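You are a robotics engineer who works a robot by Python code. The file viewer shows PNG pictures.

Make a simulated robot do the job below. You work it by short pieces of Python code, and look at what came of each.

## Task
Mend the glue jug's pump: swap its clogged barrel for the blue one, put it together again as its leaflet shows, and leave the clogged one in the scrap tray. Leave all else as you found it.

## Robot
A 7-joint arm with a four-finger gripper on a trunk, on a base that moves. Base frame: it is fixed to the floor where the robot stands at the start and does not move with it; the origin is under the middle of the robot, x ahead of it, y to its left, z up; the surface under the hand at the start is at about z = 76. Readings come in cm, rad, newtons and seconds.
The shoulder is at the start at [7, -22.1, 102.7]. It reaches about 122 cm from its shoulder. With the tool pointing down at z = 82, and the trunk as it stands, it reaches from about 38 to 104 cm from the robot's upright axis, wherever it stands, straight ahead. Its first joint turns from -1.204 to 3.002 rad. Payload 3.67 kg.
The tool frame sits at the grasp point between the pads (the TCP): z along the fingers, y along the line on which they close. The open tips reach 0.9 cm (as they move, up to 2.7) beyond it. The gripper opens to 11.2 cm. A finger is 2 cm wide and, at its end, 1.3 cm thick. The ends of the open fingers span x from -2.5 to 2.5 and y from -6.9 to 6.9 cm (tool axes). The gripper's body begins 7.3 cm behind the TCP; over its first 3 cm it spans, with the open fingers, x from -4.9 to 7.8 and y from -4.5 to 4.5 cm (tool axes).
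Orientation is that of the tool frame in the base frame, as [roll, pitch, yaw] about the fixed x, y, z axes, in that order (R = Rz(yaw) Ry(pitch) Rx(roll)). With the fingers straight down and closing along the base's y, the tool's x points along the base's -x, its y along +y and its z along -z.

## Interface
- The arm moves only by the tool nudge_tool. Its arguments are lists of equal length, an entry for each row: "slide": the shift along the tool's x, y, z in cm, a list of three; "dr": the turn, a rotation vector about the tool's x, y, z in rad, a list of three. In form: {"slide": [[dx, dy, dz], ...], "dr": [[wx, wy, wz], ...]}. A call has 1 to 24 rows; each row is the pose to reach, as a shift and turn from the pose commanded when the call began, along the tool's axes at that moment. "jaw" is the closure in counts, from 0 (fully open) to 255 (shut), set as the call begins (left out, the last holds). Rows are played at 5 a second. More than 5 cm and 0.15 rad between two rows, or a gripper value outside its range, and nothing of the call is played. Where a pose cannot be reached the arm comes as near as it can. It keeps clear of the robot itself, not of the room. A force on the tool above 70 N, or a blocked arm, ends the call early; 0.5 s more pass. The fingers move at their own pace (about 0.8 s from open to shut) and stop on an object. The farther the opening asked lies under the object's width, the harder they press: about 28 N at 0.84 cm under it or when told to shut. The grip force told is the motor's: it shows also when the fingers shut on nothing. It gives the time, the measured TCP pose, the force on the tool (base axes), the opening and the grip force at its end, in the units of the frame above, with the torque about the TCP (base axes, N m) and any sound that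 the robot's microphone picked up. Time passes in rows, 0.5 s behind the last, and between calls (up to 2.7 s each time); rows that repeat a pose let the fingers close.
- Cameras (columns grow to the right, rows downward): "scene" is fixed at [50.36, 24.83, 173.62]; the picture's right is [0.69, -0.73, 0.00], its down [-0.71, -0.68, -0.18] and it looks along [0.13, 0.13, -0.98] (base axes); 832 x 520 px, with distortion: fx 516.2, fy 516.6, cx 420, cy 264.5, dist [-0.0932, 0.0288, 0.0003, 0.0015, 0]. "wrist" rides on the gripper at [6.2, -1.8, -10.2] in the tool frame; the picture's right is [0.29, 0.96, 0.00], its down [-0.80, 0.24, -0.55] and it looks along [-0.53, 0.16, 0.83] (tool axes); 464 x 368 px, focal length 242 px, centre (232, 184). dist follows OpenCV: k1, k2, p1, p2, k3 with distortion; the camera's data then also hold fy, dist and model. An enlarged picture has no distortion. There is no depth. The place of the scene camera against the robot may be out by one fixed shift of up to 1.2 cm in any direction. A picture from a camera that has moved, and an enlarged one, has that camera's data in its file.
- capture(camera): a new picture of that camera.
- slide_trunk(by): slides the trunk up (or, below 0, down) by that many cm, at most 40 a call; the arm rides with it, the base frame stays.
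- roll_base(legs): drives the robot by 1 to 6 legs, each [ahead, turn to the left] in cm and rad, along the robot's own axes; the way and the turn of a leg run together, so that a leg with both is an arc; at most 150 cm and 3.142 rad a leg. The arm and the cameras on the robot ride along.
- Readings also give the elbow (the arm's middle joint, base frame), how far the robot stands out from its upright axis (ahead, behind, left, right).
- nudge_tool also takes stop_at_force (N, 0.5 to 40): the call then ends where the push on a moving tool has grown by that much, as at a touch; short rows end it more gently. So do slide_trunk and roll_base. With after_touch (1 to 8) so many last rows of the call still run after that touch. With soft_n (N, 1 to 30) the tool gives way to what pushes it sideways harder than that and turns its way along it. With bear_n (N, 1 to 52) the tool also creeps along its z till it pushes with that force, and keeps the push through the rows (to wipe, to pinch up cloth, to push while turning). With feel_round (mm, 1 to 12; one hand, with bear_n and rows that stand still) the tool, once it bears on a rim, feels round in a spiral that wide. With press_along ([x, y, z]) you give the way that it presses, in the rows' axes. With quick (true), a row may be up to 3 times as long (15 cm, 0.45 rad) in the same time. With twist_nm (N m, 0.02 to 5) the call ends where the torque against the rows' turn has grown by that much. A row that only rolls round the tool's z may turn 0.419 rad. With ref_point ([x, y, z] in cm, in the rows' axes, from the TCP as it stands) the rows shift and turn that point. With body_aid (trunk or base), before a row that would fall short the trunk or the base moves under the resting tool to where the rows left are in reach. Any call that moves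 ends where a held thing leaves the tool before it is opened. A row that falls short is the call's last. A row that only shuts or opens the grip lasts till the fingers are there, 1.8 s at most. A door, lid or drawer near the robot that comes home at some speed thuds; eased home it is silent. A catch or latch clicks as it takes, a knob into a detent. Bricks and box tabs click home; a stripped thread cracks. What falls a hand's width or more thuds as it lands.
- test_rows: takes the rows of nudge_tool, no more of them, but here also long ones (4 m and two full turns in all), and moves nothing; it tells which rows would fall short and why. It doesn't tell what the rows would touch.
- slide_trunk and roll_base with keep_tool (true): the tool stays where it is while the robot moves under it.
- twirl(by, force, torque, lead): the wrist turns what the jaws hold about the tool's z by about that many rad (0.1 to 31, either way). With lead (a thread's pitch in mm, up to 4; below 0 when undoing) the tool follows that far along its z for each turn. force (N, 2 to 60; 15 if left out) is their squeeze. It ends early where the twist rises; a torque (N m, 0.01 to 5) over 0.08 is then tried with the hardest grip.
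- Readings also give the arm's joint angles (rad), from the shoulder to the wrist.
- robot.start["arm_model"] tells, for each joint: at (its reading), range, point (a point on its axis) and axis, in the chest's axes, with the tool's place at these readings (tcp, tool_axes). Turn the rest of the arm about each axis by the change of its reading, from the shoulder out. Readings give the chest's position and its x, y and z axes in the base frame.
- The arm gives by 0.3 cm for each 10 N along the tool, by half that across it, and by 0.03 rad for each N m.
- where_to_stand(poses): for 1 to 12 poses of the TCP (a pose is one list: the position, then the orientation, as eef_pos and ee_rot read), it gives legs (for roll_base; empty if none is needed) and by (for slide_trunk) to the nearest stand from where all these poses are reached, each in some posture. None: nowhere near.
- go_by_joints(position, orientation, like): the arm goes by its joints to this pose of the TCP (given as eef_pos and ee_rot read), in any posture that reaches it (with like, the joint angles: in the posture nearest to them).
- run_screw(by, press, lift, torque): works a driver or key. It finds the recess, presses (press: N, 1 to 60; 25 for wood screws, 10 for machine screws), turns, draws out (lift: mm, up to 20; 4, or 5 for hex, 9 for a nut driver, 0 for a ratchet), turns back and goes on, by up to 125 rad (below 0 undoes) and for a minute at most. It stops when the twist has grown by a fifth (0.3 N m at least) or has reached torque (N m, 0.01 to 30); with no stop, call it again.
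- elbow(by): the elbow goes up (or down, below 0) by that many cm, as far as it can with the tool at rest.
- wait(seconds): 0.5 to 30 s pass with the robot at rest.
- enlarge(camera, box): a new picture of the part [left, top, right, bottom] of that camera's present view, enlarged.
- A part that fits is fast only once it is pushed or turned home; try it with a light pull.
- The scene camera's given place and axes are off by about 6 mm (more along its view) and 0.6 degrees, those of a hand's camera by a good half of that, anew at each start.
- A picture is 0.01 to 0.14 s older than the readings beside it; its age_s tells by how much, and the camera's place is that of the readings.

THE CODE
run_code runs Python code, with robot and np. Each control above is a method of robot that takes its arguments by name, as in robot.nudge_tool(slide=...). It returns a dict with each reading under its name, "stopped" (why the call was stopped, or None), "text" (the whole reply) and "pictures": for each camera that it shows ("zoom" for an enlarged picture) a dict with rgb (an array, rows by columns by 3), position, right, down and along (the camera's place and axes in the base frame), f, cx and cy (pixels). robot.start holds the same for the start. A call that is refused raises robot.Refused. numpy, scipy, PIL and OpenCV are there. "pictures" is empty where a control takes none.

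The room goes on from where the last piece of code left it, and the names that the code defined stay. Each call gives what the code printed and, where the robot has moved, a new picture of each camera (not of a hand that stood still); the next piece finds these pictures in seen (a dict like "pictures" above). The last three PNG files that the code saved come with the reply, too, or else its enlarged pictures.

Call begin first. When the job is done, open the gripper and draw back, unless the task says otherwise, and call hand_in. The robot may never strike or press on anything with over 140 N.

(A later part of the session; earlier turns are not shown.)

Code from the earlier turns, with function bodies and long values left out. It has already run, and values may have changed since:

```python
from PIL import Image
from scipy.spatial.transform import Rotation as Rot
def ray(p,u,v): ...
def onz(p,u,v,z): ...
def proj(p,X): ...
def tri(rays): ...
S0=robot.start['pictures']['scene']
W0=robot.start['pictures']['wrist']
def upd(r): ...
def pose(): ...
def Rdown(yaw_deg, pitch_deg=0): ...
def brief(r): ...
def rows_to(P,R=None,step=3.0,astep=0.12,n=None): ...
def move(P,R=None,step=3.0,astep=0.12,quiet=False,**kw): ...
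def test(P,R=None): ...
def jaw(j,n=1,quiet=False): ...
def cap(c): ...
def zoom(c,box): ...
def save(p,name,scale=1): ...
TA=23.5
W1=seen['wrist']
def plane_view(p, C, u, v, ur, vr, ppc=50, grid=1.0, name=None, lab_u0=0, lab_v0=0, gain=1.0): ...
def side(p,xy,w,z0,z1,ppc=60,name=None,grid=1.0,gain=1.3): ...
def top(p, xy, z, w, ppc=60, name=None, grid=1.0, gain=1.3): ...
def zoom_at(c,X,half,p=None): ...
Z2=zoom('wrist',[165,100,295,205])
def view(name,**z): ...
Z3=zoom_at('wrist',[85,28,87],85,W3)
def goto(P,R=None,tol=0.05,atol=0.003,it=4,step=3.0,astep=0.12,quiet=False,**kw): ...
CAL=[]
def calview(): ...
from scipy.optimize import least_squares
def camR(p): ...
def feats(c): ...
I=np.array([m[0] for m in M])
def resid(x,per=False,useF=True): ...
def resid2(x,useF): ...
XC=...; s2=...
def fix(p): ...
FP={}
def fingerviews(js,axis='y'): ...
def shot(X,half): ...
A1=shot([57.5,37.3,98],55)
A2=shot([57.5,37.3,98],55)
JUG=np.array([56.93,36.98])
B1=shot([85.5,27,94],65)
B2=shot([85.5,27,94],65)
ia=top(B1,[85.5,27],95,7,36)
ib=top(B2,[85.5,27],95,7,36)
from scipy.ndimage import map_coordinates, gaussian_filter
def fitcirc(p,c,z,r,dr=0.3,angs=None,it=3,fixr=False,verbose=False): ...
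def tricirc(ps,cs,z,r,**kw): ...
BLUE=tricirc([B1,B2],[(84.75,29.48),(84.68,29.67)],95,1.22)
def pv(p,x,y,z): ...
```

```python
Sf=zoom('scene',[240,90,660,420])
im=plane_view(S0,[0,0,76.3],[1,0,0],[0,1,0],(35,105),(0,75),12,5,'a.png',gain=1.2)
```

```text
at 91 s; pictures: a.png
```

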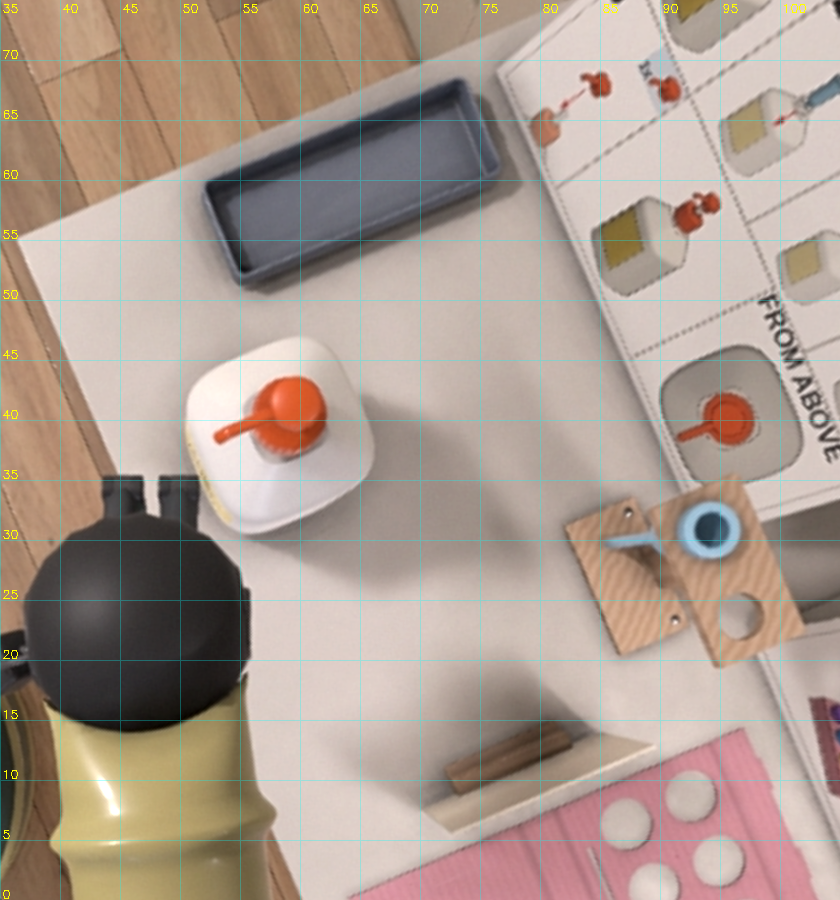

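```python
RD=Rdown(TA)
r=jaw(240,1)
r=goto([87.3,23.2,103],RD,it=1)
r=goto([87.3,23.2,98.5],RD,it=1)
def touch(dz,f=3,step=0.15,direction=(0,0,1),**kw):
    n=min(24,int(np.ceil(dz/step))); d=np.array(direction,float)
    r=upd(robot.nudge_tool(slide=[list(d*dz*(i+1)/n) for i in range(n)],dr=[[0,0,0]]*n,stop_at_force=f,**kw)); brief(r); return r
def rest(s=0.6):
    r=upd(robot.wait(seconds=s)); brief(r); return r
r=touch(2.4,3,0.1); r=rest()
T1=fix(cap('wrist'))
r=move(pose()[0]+[0,0,6])
r=goto([66,22,104],RD,it=0)
r=goto([66,22,81],RD,it=1)
r=touch(2.8,3,0.12); r=rest()
r=move(pose()[0]+[0,0,4])
```

```text
t=92.6 pos=[83.34, 21.29, 108.24] rot=[3.142, 0.088, -1.766] F=[-0.4, -0.1, -0.1] T=[-0.02, -0.04, 0.0] w=0.71 g=0.2 stop=None J= [1.618, 0.935, 2.073, 1.782, 1.714, 2.005, -3.011] 
    mean force: [0.12, 0.03, -0.34] joints allow a turn about the tool's z of: [5.934, 0.0]
t=95.4 pos=[87.28, 23.18, 102.99] rot=[-3.141, 0.001, -2.728] F=[0.5, 0.1, -0.5] T=[0.0, 0.01, -0.01] w=0.71 g=0.1 stop=None J= [1.911, 0.932, 1.541, 1.688, 1.803, 1.789, -2.161] 
    joints allow a turn about the tool's z of: [5.236, -0.873]
t=97.0 pos=[87.19, 23.15, 98.5] rot=[3.139, 0.007, -2.728] F=[0.5, 0.1, 0.7] T=[-0.01, 0.05, -0.01] w=0.71 g=0.1 stop=None J= [1.874, 0.955, 1.513, 1.731, 1.77, 1.724, -2.152] 
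    joints allow a turn about the tool's z of: [5.236, -0.873]
t=100.5 pos=[87.2, 23.11, 97.18] rot=[3.139, 0.007, -2.728] F=[0.5, -0.9, 1.6] T=[-0.04, 0.0, -0.03] w=0.71 g=0.0 stop=stopped in row 15: the force on the tool changed by as much as was asked; the commanded pose now lies on the row's line, as far along as the tool got J= [1.862, 0.958, 1.503, 1.738, 1.761, 1.707, -2.152] 
    joints allow a turn about the tool's z of: [5.236, -0.873] stopped in row 15: the force on the tool changed by as much as was asked; the commanded pose now lies on the row's line, as far along as the tool got
t=101.1 pos=[87.2, 23.11, 97.18] rot=[3.14, 0.004, -2.728] F=[0.3, -1.2, 1.1] T=[-0.07, -0.02, 0.01] w=0.71 g=0.1 stop=None J= [1.862, 0.958, 1.503, 1.738, 1.761, 1.707, -2.152] 
    mean force: [-0.19, -0.46, 1.01]
t=102.0 pos=[87.3, 23.12, 103.31] rot=[3.14, 0.005, -2.727] F=[-0.5, 0.1, 0.2] T=[0.0, 0.04, -0.01] w=0.71 g=0.1 stop=None J= [1.934, 0.937, 1.518, 1.691, 1.812, 1.777, -2.164] 
    joints allow a turn about the tool's z of: [5.236, -0.873]
t=104.0 pos=[66.06, 21.93, 103.98] rot=[3.141, 0.003, -2.728] F=[0.0, 0.1, -0.1] T=[-0.04, 0.02, -0.01] w=0.71 g=0.0 stop=None J= [2.007, 0.967, 1.574, 2.136, 1.972, 1.742, -1.735] 
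    joints allow a turn about the tool's z of: [4.887, -1.222]
t=106.5 pos=[66.06, 22.0, 80.82] rot=[-3.14, -0.003, -2.728] F=[0.4, -0.3, 0.2] T=[-0.01, -0.03, 0.01] w=0.71 g=0.1 stop=None J= [1.733, 1.005, 1.388, 2.25, 1.611, 1.484, -1.702] 
    joints allow a turn about the tool's z of: [4.712, -1.222]
t=111.1 pos=[66.33, 21.94, 78.62] rot=[-3.14, -0.003, -2.728] F=[-0.3, 0.1, 0.9] T=[0.05, -0.01, 0.05] w=0.71 g=0.3 stop=stopped in row 20: the force on the tool changed by as much as was asked; the commanded pose now lies on the row's line, as far along as the tool got J= [1.693, 1.009, 1.381, 2.248, 1.567, 1.464, -1.703] 
    joints allow a turn about the tool's z of: [4.712, -1.222] stopped in row 20: the force on the tool changed by as much as was asked; the commanded pose now lies on the row's line, as far along as the tool got
t=111.7 pos=[66.33, 21.94, 78.62] rot=[-3.14, -0.003, -2.728] F=[-0.6, -0.3, 1.3] T=[0.07, -0.03, 0.03] w=0.71 g=0.5 stop=None J= [1.693, 1.009, 1.381, 2.248, 1.569, 1.464, -1.703] 
    mean force: [-0.4, -0.02, 0.78]
t=112.6 pos=[66.2, 22.03, 82.47] rot=[-3.14, -0.003, -2.728] F=[-0.3, -1.1, 0.2] T=[0.01, -0.03, 0.01] w=0.71 g=0.1 stop=None J= [1.751, 1.007, 1.405, 2.25, 1.639, 1.503, -1.707] 
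    joints allow a turn about the tool's z of: [4.712, -1.222]
at 113 s; pictures: scene, wrist
```

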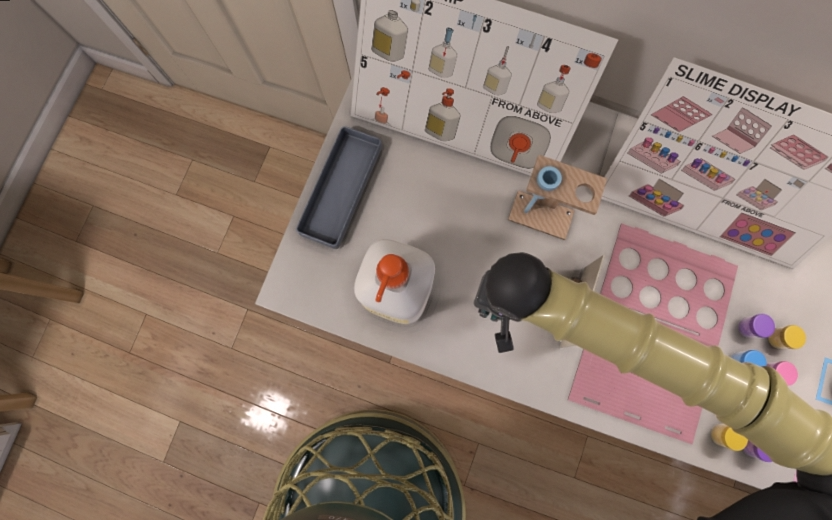

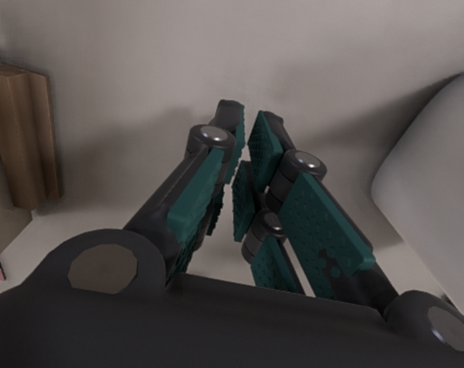

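```python
XC0=XC.copy()
def unfix(q,X):
    p=dict(q); R2=camR(q); R=R2@Rot.from_rotvec(X[:3]).as_matrix().T
    p['position']=q['position']-R@X[3:6]; p['right'],p['down'],p['along']=R[:,0],R[:,1],R[:,2]; p['cx']=q['cx']+.5;p['cy']=q['cy']+.5
    return p
RAW={k:unfix(v,XC0) for k,v in dict(A1=A1,A2=A2,B1=B1,B2=B2).items()}
cH=[np.r_[fitcirc(B1,(86.55,23.53),95,1.53)[0],95],np.r_[fitcirc(B2,(87.0,23.33),95,1.53)[0],95]]
uvH=[proj(B1,cH[0])[0],proj(B2,cH[1])[0]]
def fixX(p,X):
    global XC
    o=XC; XC=X; q=fix(p); XC=o; return q
def holez(X): return tri([ray(fixX(RAW['B1'],X),*uvH[0]),ray(fixX(RAW['B2'],X),*uvH[1])])
def resid3(x):
    h,e=holez(x[:7])
    return np.r_[resid2(x,False),(h[2]-94.55)/0.02,x[6]]
s3=least_squares(resid3,np.r_[XC0,np.zeros(6*len(CAL))],x_scale='jac')
print(s3.x[:7]*[57.3,57.3,57.3,1,1,1,100],np.median(abs(resid(s3.x,True,False)[:len(I)])),s3.cost,s2.cost)
print(s3.x[7:].reshape(-1,6)*[1000,1000,1000,1,1,1])
XC=s3.x[:7].copy(); XC[6]=0
A1,A2,B1,B2=[fix(RAW[k]) for k in ('A1','A2','B1','B2')]
BLUE=tricirc([B1,B2],[(84.65,29.4)]*2,95.7,1.17)
HOLE=tricirc([B1,B2],[(87.1,23.6)]*2,94.55,1.6)
cs=[]
c1=fitcirc(A1,JUG,100.8,1.6,angs=range(-60,130,4),verbose=True,fixr=True); c2=fitcirc(A2,JUG,100.8,1.6,angs=range(10,190,4),verbose=True,fixr=True)
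ia=side(fix(Z2),JUG,4,90.5,101.5,70,grid=0.5); ib=side(fix(Z3),BLUE[:2],4,86,97,70,grid=0.5)
Image.fromarray(np.hstack([ia,ib])).save('a.png')
```

```text
[-0.218 -0.381 -0.045 -0.176  0.237  0.562  0.   ] 0.21046265340533798 1637.6475171150437 1568.7035475663224
[[-1.937  0.686 -0.886  0.076 -0.006 -0.045]
 [-0.044  0.017  0.95  -0.028  0.021  0.012]
 [ 1.136  1.319  0.178  0.013  0.023 -0.031]
 [ 1.343 -0.416 -0.117 -0.016 -0.009  0.024]
 [ 0.928  1.374  0.307 -0.032 -0.002  0.012]
 [-0.191 -0.304  0.518  0.006  0.009 -0.009]
 [-1.296 -0.614 -0.994 -0.024 -0.024  0.043]
 [ 0.004  0.278 -0.201 -0.007 -0.004  0.004]
 [-0.877 -0.378 -0.899  0.014 -0.008 -0.009]]
circle [84.577 29.277] r 1.146 inl 1.0
circle [84.704 29.344] r 1.152 inl 0.88
-> [84.677 29.37  95.575] [0.057 0.057] r [np.float64(1.153), np.float64(1.158)]
circle [87.013 23.601] r 1.581 inl 0.97
circle [87.139 23.658] r 1.593 inl 0.94
-> [87.121 23.655 94.431] [0.057 0.057] r [np.float64(1.589), np.float64(1.601)]
circle [57.014 36.949] r 1.6 inl 1.0
circle [56.914 37.039] r 1.6 inl 1.0
side: dir [0.861 0.509 0.   ] right [ 0.509 -0.861  0.   ] cam [ 36.165  24.705 101.579]
side: dir [0.886 0.464 0.   ] right [ 0.464 -0.886  0.   ] cam [ 54.356  13.466 102.485]
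at 113 s; pictures: a.png
```

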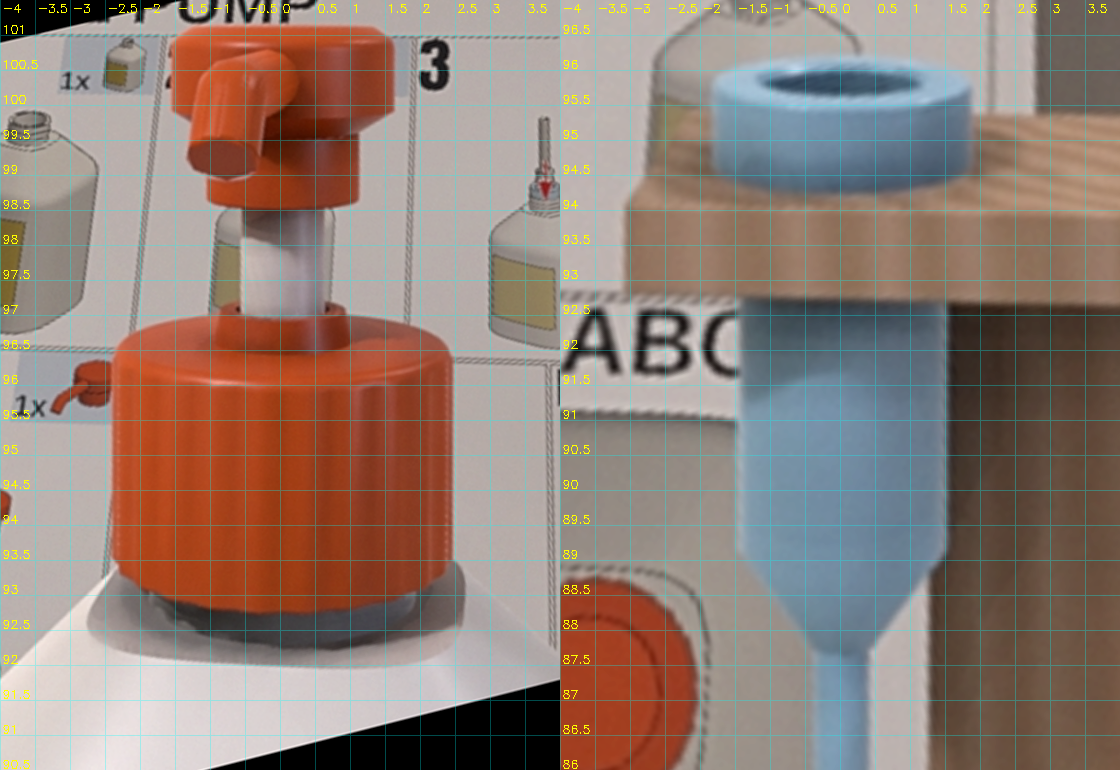

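```python
JUG=np.array([56.96,36.99])
def P3(xy,z): return np.array([xy[0],xy[1],z],float)
def axis_at(z):
    p,R=pose(); a=R.apply([0,0,1]); return p+a*(z-p[2])/a[2]
r=move([66,22,108],RD,jaw=120)
r=goto(P3(JUG,108),RD,it=1)
r=goto(P3(JUG,104.5),RD,it=1)
r=goto(P3(JUG,101.7),RD,it=2,step=0.7,stop_at_force=5)
A3=shot(P3(JUG,100),60)
c=fitcirc(A3,JUG,100.8,1.6,angs=range(-60,110,4),verbose=True,fixr=True); print('tool axis',axis_at(100.5))
top(A3,JUG,100.8,4,80,'a.png')
```

```text
t=114.8 pos=[65.96, 21.96, 108.34] rot=[3.138, 0.001, -2.739] F=[0.2, -0.3, 0.0] T=[-0.02, 0.03, -0.02] w=5.92 g=0.0 stop=None J= [2.046, 0.949, 1.606, 2.091, 2.028, 1.787, -1.731] 
    joints allow a turn about the tool's z of: [5.236, -1.222]
t=117.5 pos=[57.09, 36.92, 108.04] rot=[-3.141, 0.0, -2.728] F=[-0.8, -1.4, 0.2] T=[-0.04, 0.02, 0.02] w=5.92 g=0.1 stop=None J= [2.035, 0.613, 1.6, 1.983, 2.04, 1.686, -1.534] 
    joints allow a turn about the tool's z of: [5.236, -1.571]
t=119.0 pos=[57.11, 37.07, 104.44] rot=[-3.141, -0.002, -2.739] F=[-0.4, 0.6, -0.6] T=[-0.02, 0.0, 0.02] w=5.92 g=0.1 stop=None J= [2.005, 0.621, 1.571, 2.019, 2.0, 1.642, -1.515] 
    joints allow a turn about the tool's z of: [5.236, -1.571]
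t=121.9 pos=[57.07, 37.02, 101.64] rot=[3.14, -0.003, -2.73] F=[-0.4, 0.2, 0.2] T=[-0.01, 0.01, 0.02] w=5.92 g=0.1 stop=None J= [1.97, 0.627, 1.56, 2.046, 1.963, 1.621, -1.51] 
    joints allow a turn about the tool's z of: [5.236, -1.571]
circle [57.097 36.9  ] r 1.6 inl 1.0
tool axis [ 57.086  37.01  100.5  ]
at 122 s; pictures: scene, wrist, a.png
```

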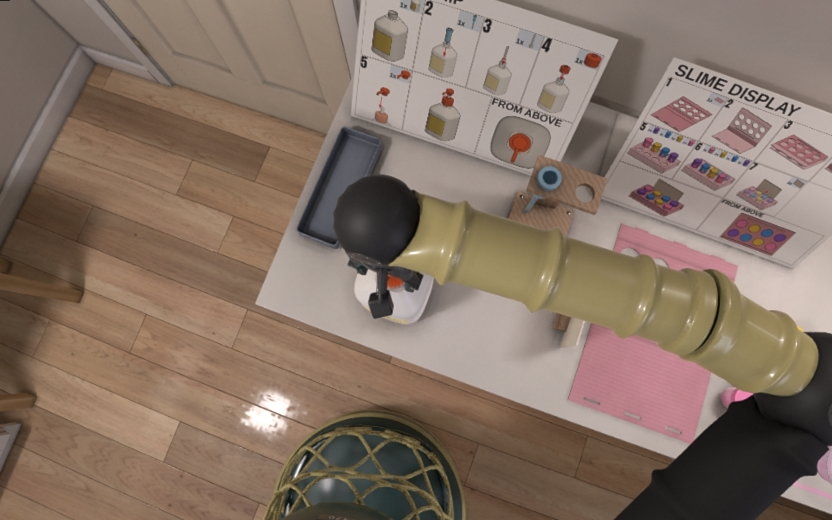

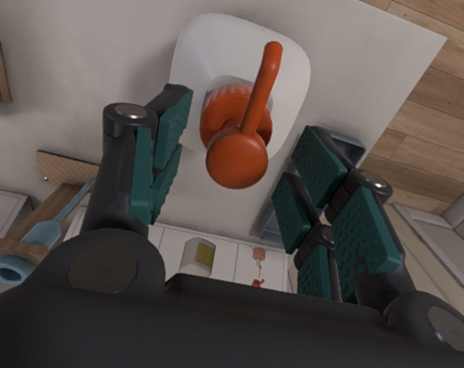

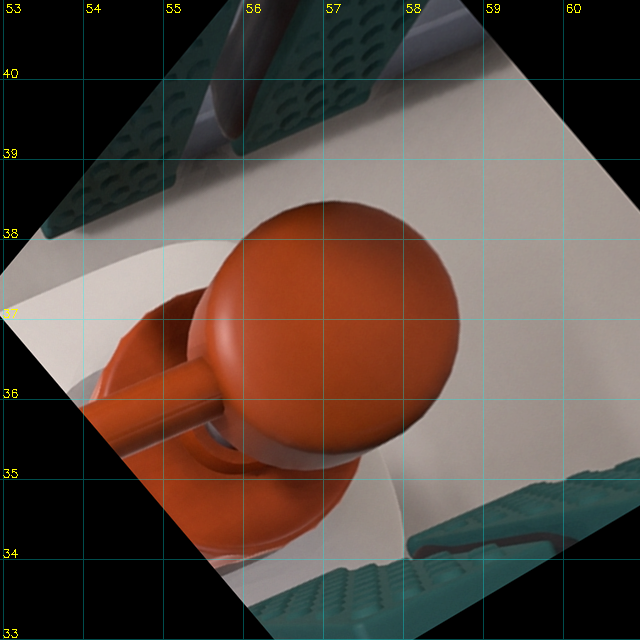

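```python
SREF=zoom('scene',[340,225,450,335])
p,R=pose(); zf=fix(zoom('wrist',[130,60,370,250]))
plane_view(zf,p+R.apply([0,0,2.5]),R.apply([0,1,0]),R.apply([1,0,0]),(-4.5,4.5),(-4,4),80,0.5,'a.png',gain=2)
r=jaw(175,2)
r=jaw(186,3)
r=jaw(194,3)
r=jaw(205,3)
```

```text
t=123.2 pos=[57.0, 37.06, 101.73] rot=[-3.135, 0.002, -2.73] F=[-0.4, -0.5, -0.9] T=[-0.01, -0.03, 0.01] w=3.51 g=0.1 stop=None J= [1.972, 0.621, 1.559, 2.044, 1.962, 1.627, -1.508] 
    mean force: [0.24, -0.11, -0.23] joints allow a turn about the tool's z of: [5.236, -1.571]
t=124.2 pos=[57.03, 37.03, 101.72] rot=[-3.135, 0.0, -2.73] F=[0.4, -0.3, 0.1] T=[0.0, 0.0, 0.01] w=3.02 g=0.0 stop=None J= [1.972, 0.623, 1.559, 2.044, 1.962, 1.627, -1.508] 
    mean force: [0.06, 0.02, -0.15] joints allow a turn about the tool's z of: [5.236, -1.571]
t=125.0 pos=[57.02, 37.08, 101.6] rot=[-3.135, 0.0, -2.73] F=[0.0, -0.2, -0.9] T=[0.02, 0.01, 0.01] w=2.94 g=5.4 stop=None J= [1.972, 0.623, 1.559, 2.044, 1.962, 1.625, -1.508] 
    mean force: [0.19, 0.03, 0.73] joints allow a turn about the tool's z of: [5.236, -1.571]
t=126.0 pos=[56.92, 37.0, 101.66] rot=[-3.137, 0.001, -2.731] F=[0.5, -0.7, 0.0] T=[0.05, 0.0, 0.0] w=2.94 g=16.3 stop=None J= [1.972, 0.623, 1.559, 2.046, 1.962, 1.625, -1.508] 
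    mean force: [0.07, -0.21, 0.61] joints allow a turn about the tool's z of: [5.236, -1.571]
at 126 s; pictures: scene, wrist, a.png
```

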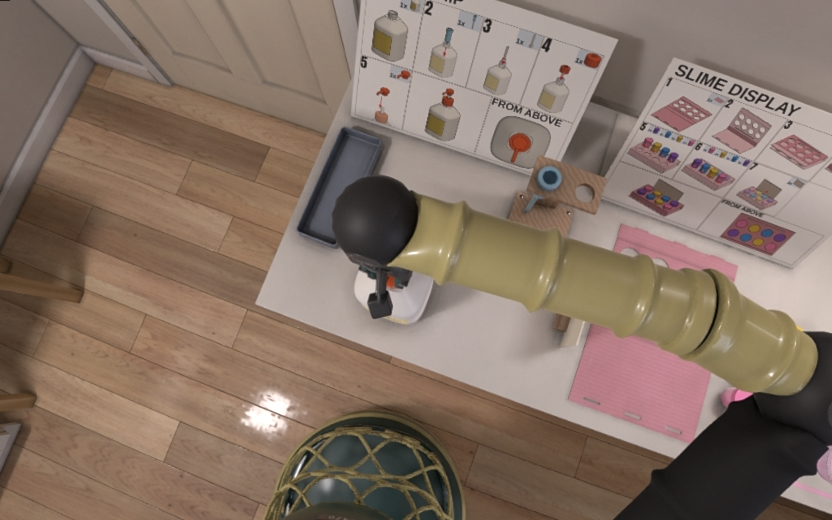

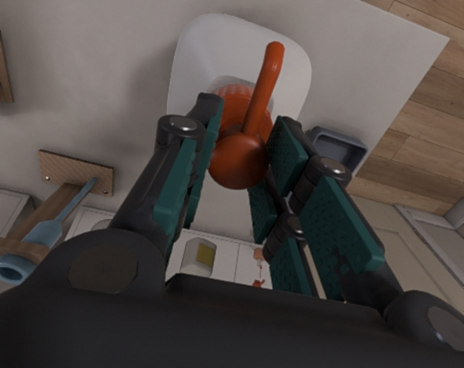

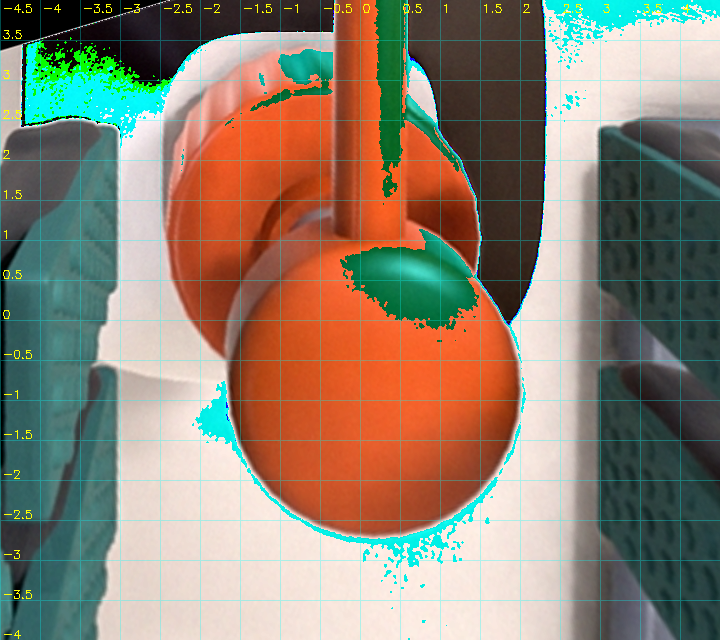

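```python
r=jaw(220,3)
HEAD_ON=pose()
A4=shot(P3(JUG,100),60)
r=touch(1.0,10,0.1,direction=(0,0,-1)); r=rest()
```

```text
t=126.8 pos=[56.92, 37.03, 101.66] rot=[-3.137, 0.001, -2.731] F=[-0.7, -0.3, 0.5] T=[0.02, 0.04, 0.01] w=2.94 g=27.8 stop=None J= [1.972, 0.623, 1.559, 2.046, 1.962, 1.623, -1.508] 
    mean force: [0.7, 0.02, 0.55] joints allow a turn about the tool's z of: [5.236, -1.571]
t=129.6 pos=[57.13, 36.93, 102.67] rot=[-3.137, 0.001, -2.731] F=[-0.3, 0.3, -1.1] T=[0.06, 0.08, -0.05] w=2.94 g=27.8 stop=None J= [1.983, 0.625, 1.564, 2.035, 1.976, 1.634, -1.515] 
    joints allow a turn about the tool's z of: [5.236, -1.571]
t=130.2 pos=[57.13, 36.92, 102.68] rot=[-3.139, 0.001, -2.731] F=[-0.5, -0.1, 1.4] T=[0.0, 0.05, -0.02] w=2.94 g=27.1 stop=None J= [1.983, 0.625, 1.566, 2.035, 1.976, 1.634, -1.515] 
    mean force: [-0.92, -0.05, -0.59]
at 130 s; pictures: scene, wrist, 283_zoom.png
```

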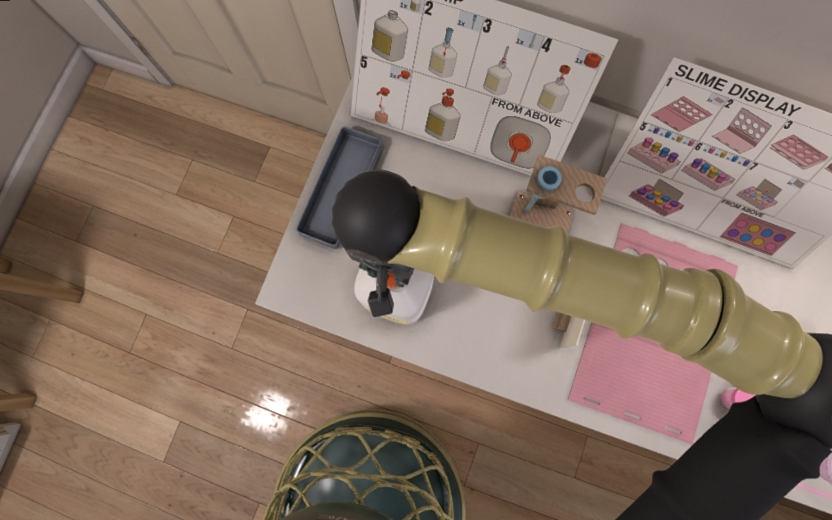

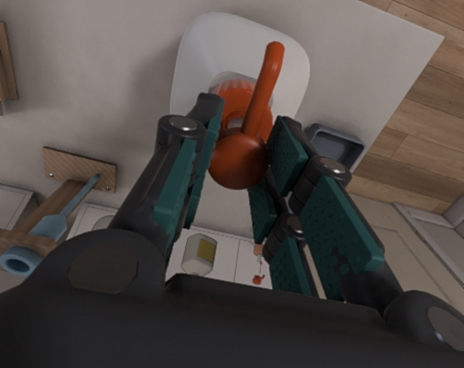

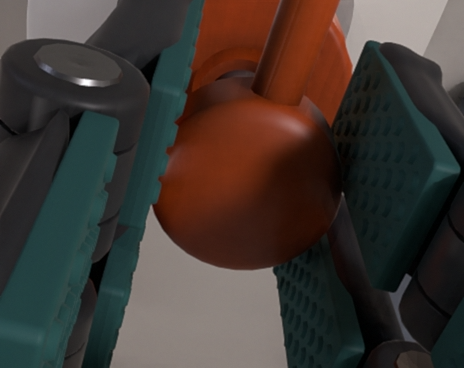

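```python
r=touch(1.5,10,0.1,direction=(0,0,-1)); r=rest()
if not r['stopped'] and pose()[0][2]>104:
    r=touch(2.5,10,0.25,direction=(0,0,-1)); r=rest()
A5=shot(P3(JUG,100),60)
```

```text
t=133.5 pos=[56.88, 37.09, 104.21] rot=[-3.137, 0.001, -2.731] F=[-0.2, -0.6, -0.1] T=[-0.03, -0.01, 0.0] w=2.94 g=27.4 stop=None J= [2.0, 0.618, 1.574, 2.023, 1.995, 1.648, -1.517] 
    joints allow a turn about the tool's z of: [5.236, -1.571]
t=134.1 pos=[56.87, 37.08, 104.21] rot=[-3.137, 0.001, -2.731] F=[-0.2, 0.1, -0.7] T=[0.0, -0.02, 0.01] w=2.94 g=27.0 stop=None J= [2.0, 0.618, 1.574, 2.023, 1.995, 1.648, -1.517] 
    mean force: [-0.37, 0.32, -0.01]
t=136.5 pos=[56.91, 36.96, 106.34] rot=[-3.135, 0.001, -2.729] F=[0.7, -0.5, -6.8] T=[-0.02, -0.04, 0.0] w=2.94 g=27.2 stop=None J= [2.025, 0.613, 1.587, 2.002, 2.025, 1.67, -1.525] 
    joints allow a turn about the tool's z of: [5.236, -1.571]
t=137.1 pos=[56.91, 36.96, 106.38] rot=[-3.136, -0.001, -2.731] F=[0.8, -0.6, -8.7] T=[-0.01, -0.02, -0.03] w=2.94 g=27.2 stop=None J= [2.025, 0.613, 1.587, 2.002, 2.025, 1.67, -1.525] 
    mean force: [0.54, -0.78, -8.18]
at 138 s; pictures: scene, wrist, 293_zoom.png
```

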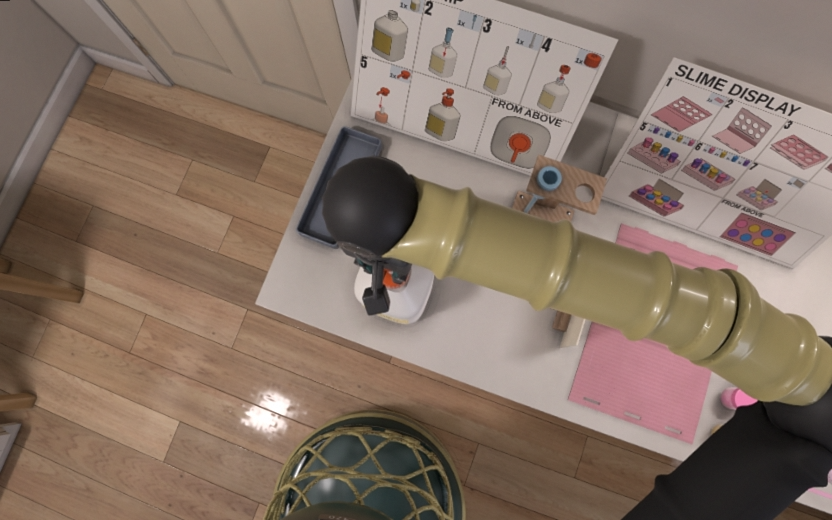

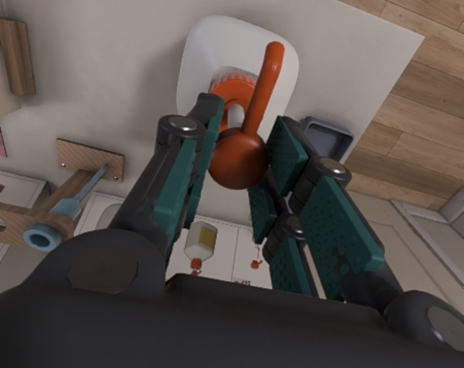

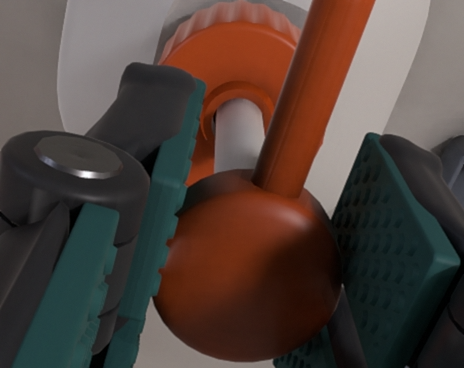

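```python
def step(d,n=3,dr=(0,0,0),**kw):
    r=upd(robot.nudge_tool(slide=[list(map(float,d))]*n,dr=[list(map(float,dr))]*n,**kw)); return r
import re
def meanF(r):
    m=re.search(r'mean force: \[([^\]]*)\]',r['text'])
    return np.array(eval('['+m.group(1)+']')) if m else np.array(r['contact_force'])
for i in range(8):
    r=step([0,0,-0.08]); F=meanF(r); print(r['eef_pos'],F,r['width'],r['stopped'],[l for l in r['text'].split('\n') if 'sound' in l or 'heard' in l])
    if F[2]>-3 or F[2]<-22: break
print(r['text'])
A5=shot(P3(JUG,100),60)
```

```text
[57.04, 36.87, 106.38] [ 0.62 -0.56 -7.62] 2.94 None []
[57.05, 37.07, 106.43] [-0.7  -0.77 -8.21] 2.94 None []
[57.18, 36.95, 106.91] [-0.02 -0.84 -3.3 ] 2.94 None []
[56.98, 36.93, 107.09] [-0.25 -0.35 -1.01] 2.94 None ['heard: pop']
time_s: 140.4
eef_pos: [56.98, 36.93, 107.09]
ee_rot: [-3.136, 0.0, -2.729]
contact_force: [-0.4, -0.9, -1.2]
mean force: [-0.25, -0.35, -1.01]
wrist_torque: [-0.01, 0.02, -0.01]
width: 2.94
grasp_force: 27.3
joint angles: [2.032, 0.614, 1.59, 1.993, 2.032, 1.677, -1.531]
elbow: [74.86, -7.19, 122.82]
joints allow a turn about the tool's z of: [5.236, -1.571]
trunk travel left (down, up): [-47.7, 36.3]
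robot x, y, heading: [8.26, 5.79, 0.618]
stands out: [63.1, 28.0, 30.0, 56.7]
chest position: [8.08, 5.7, 102.89]
chest axes: [[0.8158, 0.5783, 0.0], [-0.5783, 0.8158, 0.0004], [0.0003, -0.0003, 1.0]]
heard: pop
at 141 s; pictures: scene, wrist, 301_zoom.png
```

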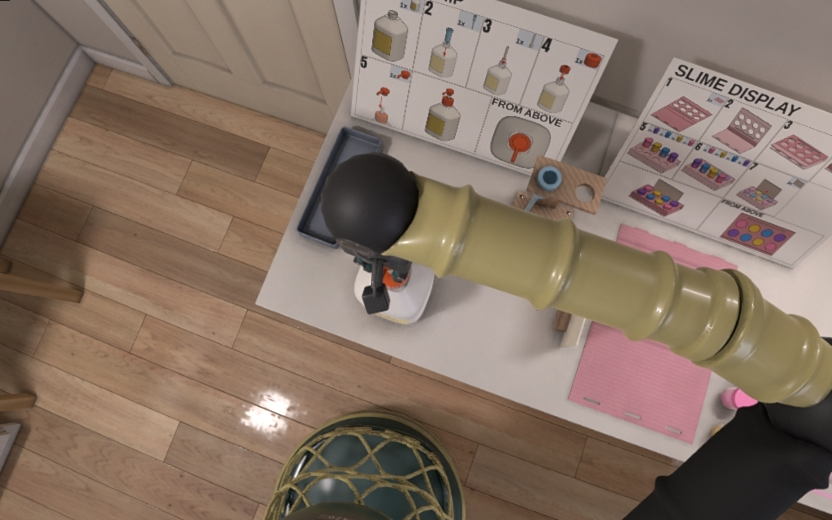

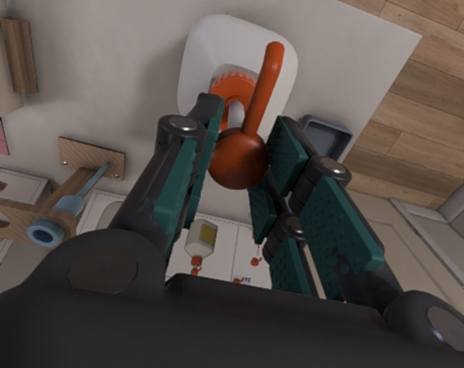

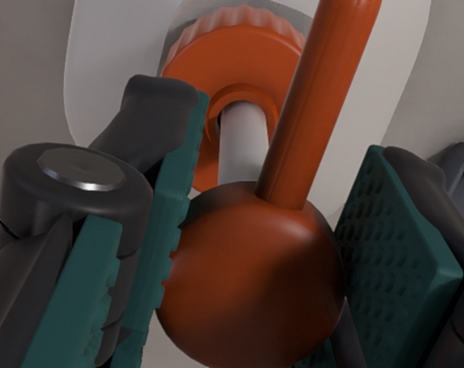

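```python
r=touch(1.2,6,0.1,direction=(0,0,-1)); r=rest()
r=touch(2.5,6,0.25,direction=(0,0,-1)); r=rest()
A5=shot(P3(JUG,100),60)
```

```text
t=143.7 pos=[57.01, 36.76, 108.32] rot=[-3.136, 0.0, -2.729] F=[0.0, -0.2, -0.1] T=[-0.03, -0.04, 0.01] w=2.94 g=27.3 stop=None J= [2.046, 0.613, 1.597, 1.979, 2.049, 1.691, -1.536] 
    joints allow a turn about the tool's z of: [5.236, -1.571]
t=144.3 pos=[57.01, 36.77, 108.31] rot=[-3.136, 0.0, -2.729] F=[-0.3, 0.7, 0.3] T=[-0.02, -0.02, 0.02] w=2.94 g=27.0 stop=None J= [2.046, 0.613, 1.597, 1.979, 2.047, 1.691, -1.536] 
    mean force: [-0.06, 0.07, -0.06]
t=146.8 pos=[56.92, 36.93, 110.87] rot=[-3.136, 0.0, -2.729] F=[-0.1, -0.5, -0.9] T=[0.03, -0.02, 0.01] w=2.94 g=27.1 stop=None J= [2.072, 0.602, 1.611, 1.948, 2.077, 1.716, -1.546] 
    joints allow a turn about the tool's z of: [5.236, -1.571]
t=147.4 pos=[56.91, 36.95, 110.85] rot=[-3.136, 0.0, -2.729] F=[-0.6, 0.2, 1.2] T=[-0.01, 0.04, 0.01] w=2.94 g=27.4 stop=None J= [2.072, 0.602, 1.611, 1.95, 2.077, 1.716, -1.545] 
    mean force: [-0.25, 0.1, -0.2]
at 148 s; pictures: scene, wrist, 309_zoom.png
```

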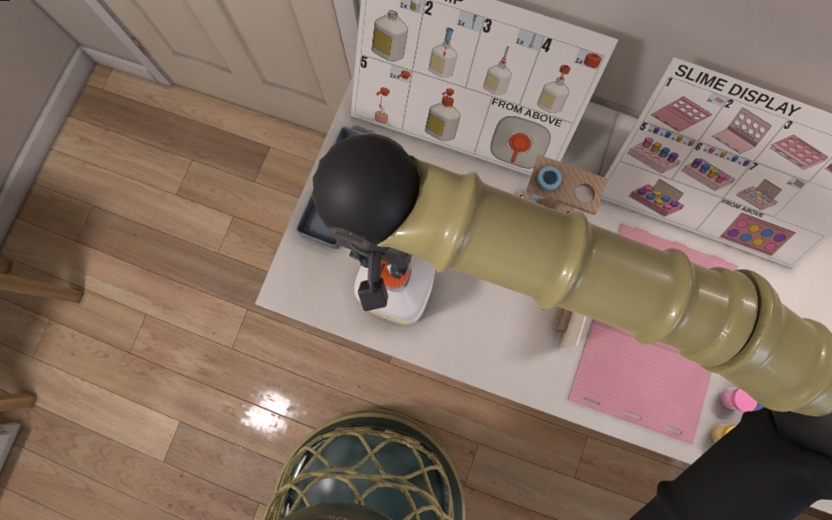

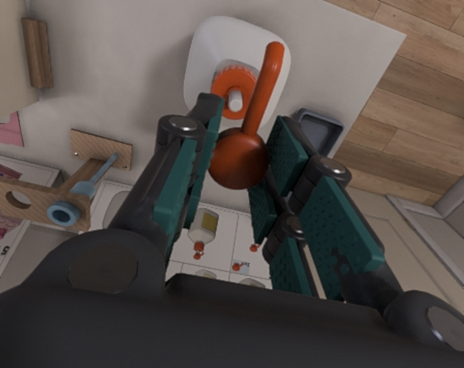

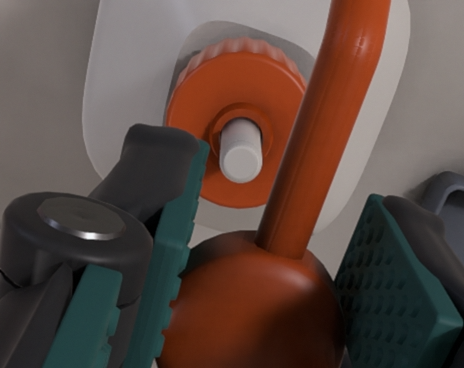

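```python
HP=np.array([61.0,20.0])
r=move(P3(HP,110.8),RD,step=2.5)
r=goto(P3(HP,81),RD,it=1)
r=touch(2.4,2,0.1); r=rest()
HEAD_DOWN=pose()
H1=shot(P3(HP,78),70)
```

```text
t=149.7 pos=[60.94, 20.04, 110.6] rot=[3.141, 0.003, -2.737] F=[0.2, 0.3, -0.2] T=[-0.02, 0.01, 0.0] w=2.94 g=27.7 stop=None J= [2.098, 0.949, 1.653, 2.162, 2.119, 1.806, -1.637] 
    joints allow a turn about the tool's z of: [5.061, -1.396]
t=152.8 pos=[61.06, 19.96, 81.08] rot=[-3.14, 0.001, -2.729] F=[0.5, 0.0, -0.2] T=[-0.03, 0.01, -0.02] w=2.94 g=27.2 stop=None J= [1.737, 1.021, 1.393, 2.37, 1.606, 1.485, -1.597] 
    joints allow a turn about the tool's z of: [4.538, -1.396]
t=157.5 pos=[61.1, 20.17, 79.1] rot=[-3.142, 0.001, -2.729] F=[-0.3, 0.2, 0.9] T=[0.02, 0.01, 0.03] w=2.94 g=27.5 stop=stopped in row 21: the force on the tool changed by as much as was asked; the commanded pose now lies on the row's line, as far along as the tool got J= [1.716, 1.016, 1.367, 2.367, 1.564, 1.461, -1.593] 
    joints allow a turn about the tool's z of: [4.538, -1.396] stopped in row 21: the force on the tool changed by as much as was asked; the commanded pose now lies on the row's line, as far along as the tool got
t=158.1 pos=[61.07, 20.21, 79.1] rot=[-3.14, 0.001, -2.729] F=[0.0, -0.6, 0.8] T=[0.03, 0.0, -0.02] w=2.94 g=27.4 stop=None J= [1.716, 1.014, 1.367, 2.367, 1.564, 1.461, -1.592] 
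    mean force: [0.2, -0.17, 1.01]
at 159 s; pictures: scene, wrist, 318_zoom.png
```

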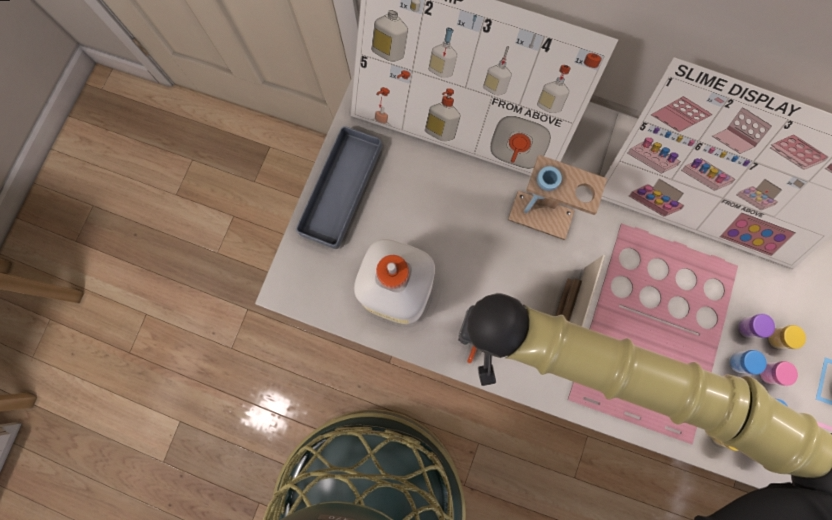

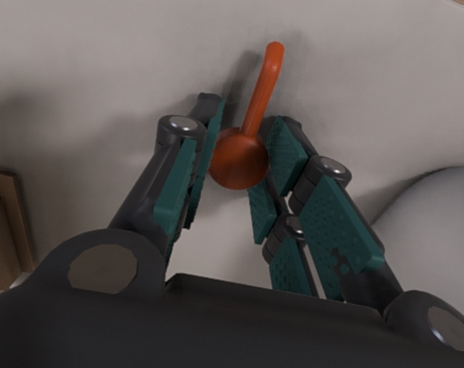

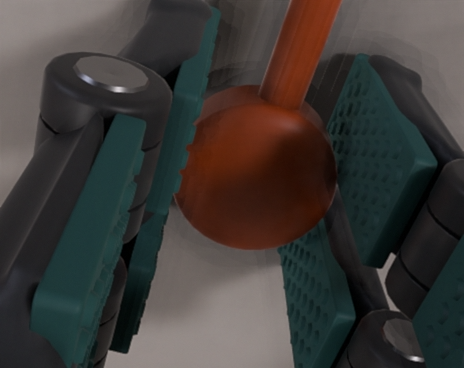

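```python
r=jaw(192,2); r=jaw(178,2); r=jaw(140,2)
H2=shot(P3(HP,78),70)
r=move(pose()[0]+[0,0,5],step=1.0)
H3=shot(P3(HP,78),70)
r=move(P3(HP,108),RD)
r=goto([55,36,107],RD,it=1,jaw=85)
C1=shot(P3(JUG,97),55)
Image.fromarray(np.hstack([H2['rgb'],H3['rgb']])).save('b.png')
fitcirc(C1,JUG,96.3,2.4,angs=range(-60,110,4),verbose=True)
ia=top(C1,JUG,96.4,4,60); ib=side(C1,JUG,4,94,102,60)
Image.fromarray(np.hstack([ia,ib])).save('a.png')
```

```text
t=159.4 pos=[61.12, 20.18, 79.06] rot=[3.136, -0.003, -2.73] F=[0.8, -0.1, -0.5] T=[-0.01, -0.01, 0.0] w=2.94 g=3.6 stop=None J= [1.714, 1.018, 1.367, 2.367, 1.566, 1.456, -1.597] 
    mean force: [0.23, 0.11, 0.44] joints allow a turn about the tool's z of: [4.538, -1.396]
t=160.2 pos=[61.02, 20.11, 79.01] rot=[3.136, -0.003, -2.73] F=[-0.5, 0.9, -0.1] T=[-0.01, -0.02, -0.01] w=3.37 g=0.1 stop=None J= [1.716, 1.019, 1.368, 2.368, 1.567, 1.456, -1.595] 
    mean force: [0.07, -0.31, 0.11] joints allow a turn about the tool's z of: [4.538, -1.396]
t=161.0 pos=[61.05, 20.09, 78.98] rot=[3.136, -0.003, -2.73] F=[0.2, 0.1, 0.9] T=[-0.01, 0.02, 0.01] w=5.07 g=0.1 stop=None J= [1.714, 1.019, 1.367, 2.368, 1.567, 1.456, -1.595] 
    mean force: [0.07, 0.08, 0.01] joints allow a turn about the tool's z of: [4.538, -1.396]
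t=162.9 pos=[61.13, 20.13, 84.18] rot=[3.136, -0.001, -2.73] F=[0.1, 0.4, 0.2] T=[-0.01, -0.01, -0.03] w=5.07 g=0.0 stop=None J= [1.794, 1.023, 1.405, 2.365, 1.672, 1.501, -1.607] 
    joints allow a turn about the tool's z of: [4.538, -1.396]
t=165.4 pos=[60.95, 19.97, 108.29] rot=[3.141, 0.002, -2.729] F=[-0.1, 0.3, -0.8] T=[0.02, 0.05, -0.01] w=5.07 g=0.0 stop=None J= [2.084, 0.967, 1.62, 2.196, 2.089, 1.772, -1.648] 
    joints allow a turn about the tool's z of: [5.061, -1.396]
t=167.6 pos=[54.92, 36.19, 107.0] rot=[3.142, 0.002, -2.73] F=[0.7, 0.2, -0.6] T=[-0.01, 0.02, 0.02] w=7.48 g=0.0 stop=None J= [2.046, 0.614, 1.592, 2.035, 2.049, 1.658, -1.492] 
    joints allow a turn about the tool's z of: [5.236, -1.571]
circle [57.066 37.019] r 2.401 inl 1.0
side: dir [0.802 0.598 0.   ] right [ 0.598 -0.802  0.   ] cam [ 50.542  32.206 116.795]
at 168 s; pictures: scene, wrist, b.png, a.png
```

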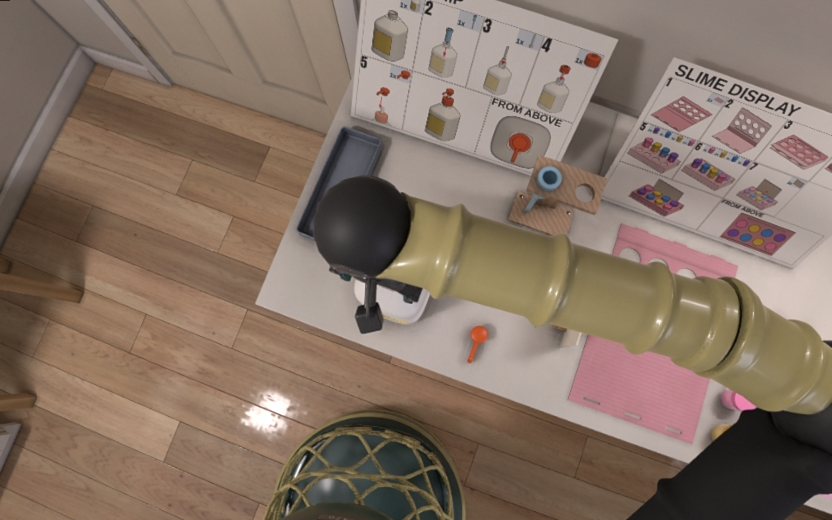

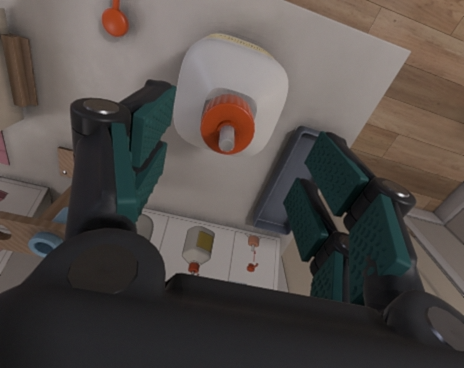

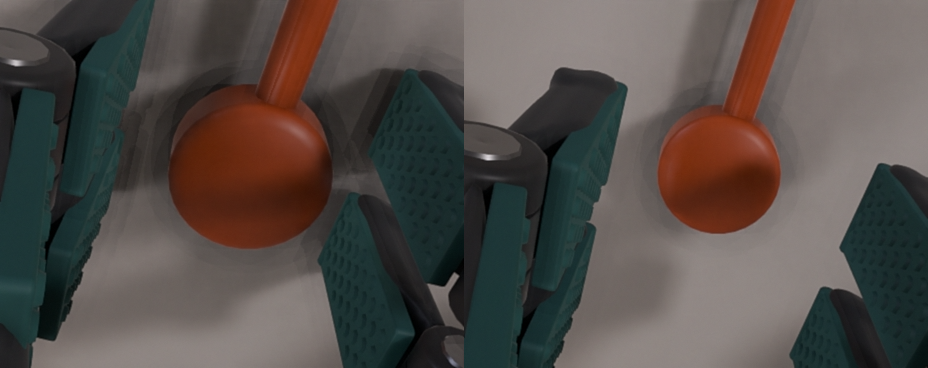

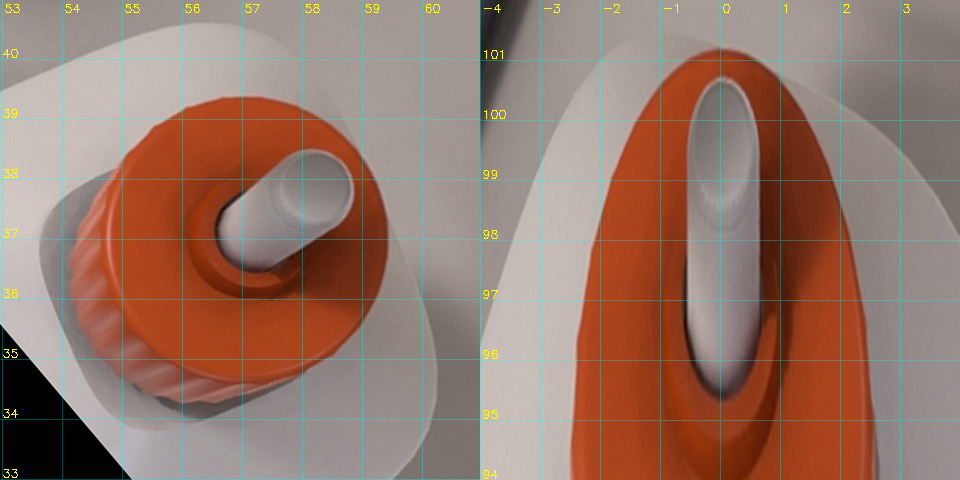

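```python
JUG=np.array([57.0,37.0])
r=goto(P3(JUG,104),RD,it=1)
r=goto(P3(JUG,96.6),RD,it=2,step=1.0,stop_at_force=5)
r=jaw(140,2); r=jaw(152,3); r=jaw(160,3); r=jaw(185,3)
COLLAR_ON=pose()
J0=fix(cap('wrist'))
n=8
r=upd(robot.nudge_tool(slide=[[0,0,0]]*n,dr=[[0,0,-0.04*(i+1)] for i in range(n)],twist_nm=1.0)); brief(r); r=rest()
J1=fix(cap('wrist'))
Image.fromarray(np.hstack([top(J0,JUG,88,10,24,grid=2),top(J1,JUG,88,10,24,grid=2)])).save('a.png')
```

```text
t=169.6 pos=[57.08, 37.16, 103.97] rot=[3.141, 0.002, -2.73] F=[0.8, 0.3, -0.2] T=[-0.04, -0.02, 0.01] w=7.48 g=0.1 stop=None J= [2.009, 0.62, 1.559, 2.023, 1.997, 1.632, -1.524] 
    joints allow a turn about the tool's z of: [5.236, -1.571]
t=174.1 pos=[56.94, 37.12, 96.51] rot=[3.141, -0.002, -2.731] F=[0.5, 0.8, -0.3] T=[0.01, -0.02, 0.01] w=7.48 g=0.1 stop=None J= [1.93, 0.63, 1.501, 2.086, 1.894, 1.555, -1.494] 
    joints allow a turn about the tool's z of: [5.236, -1.571]
t=174.9 pos=[56.98, 37.17, 96.56] rot=[3.141, -0.002, -2.731] F=[-0.7, -0.1, 1.3] T=[0.0, -0.01, -0.01] w=5.09 g=0.1 stop=None J= [1.93, 0.63, 1.503, 2.084, 1.894, 1.555, -1.494] 
    mean force: [0.13, 0.09, 0.17] joints allow a turn about the tool's z of: [5.236, -1.571]
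t=175.9 pos=[57.09, 36.86, 96.58] rot=[-3.141, -0.002, -2.731] F=[1.6, -3.5, 1.1] T=[-0.08, -0.05, 0.02] w=4.65 g=3.7 stop=None J= [1.932, 0.632, 1.501, 2.086, 1.895, 1.559, -1.496] 
    mean force: [0.94, -3.07, 0.67] joints allow a turn about the tool's z of: [5.236, -1.571]
t=176.9 pos=[57.11, 36.87, 96.59] rot=[3.14, -0.005, -2.73] F=[2.0, -6.8, 1.1] T=[-0.16, -0.07, -0.01] w=4.65 g=12.0 stop=None J= [1.93, 0.632, 1.503, 2.082, 1.899, 1.557, -1.497] 
    mean force: [1.42, -5.99, 0.83] joints allow a turn about the tool's z of: [5.236, -1.571]
t=177.9 pos=[57.11, 36.89, 96.6] rot=[-3.142, -0.005, -2.73] F=[0.8, -5.9, 0.9] T=[-0.04, 0.01, 0.0] w=4.65 g=27.3 stop=None J= [1.93, 0.63, 1.501, 2.082, 1.899, 1.559, -1.497] 
    mean force: [1.36, -6.38, 1.11] joints allow a turn about the tool's z of: [5.236, -1.571]
t=180.2 pos=[57.07, 36.91, 96.58] rot=[-3.141, -0.004, -2.423] F=[-1.2, -0.4, 0.9] T=[-0.2, -0.2, -0.27] w=4.65 g=26.6 stop=None J= [1.902, 0.632, 1.536, 2.082, 1.887, 1.583, -1.798] 
    joints allow a turn about the tool's z of: [5.585, -1.222]
t=180.8 pos=[57.07, 36.91, 96.58] rot=[-3.142, -0.004, -2.417] F=[-2.0, 0.0, 0.8] T=[-0.21, -0.17, -0.15] w=4.65 g=26.9 stop=None J= [1.902, 0.632, 1.536, 2.082, 1.885, 1.583, -1.801] 
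    mean force: [-1.49, -0.34, 0.81]
at 181 s; pictures: scene, wrist, a.png
```

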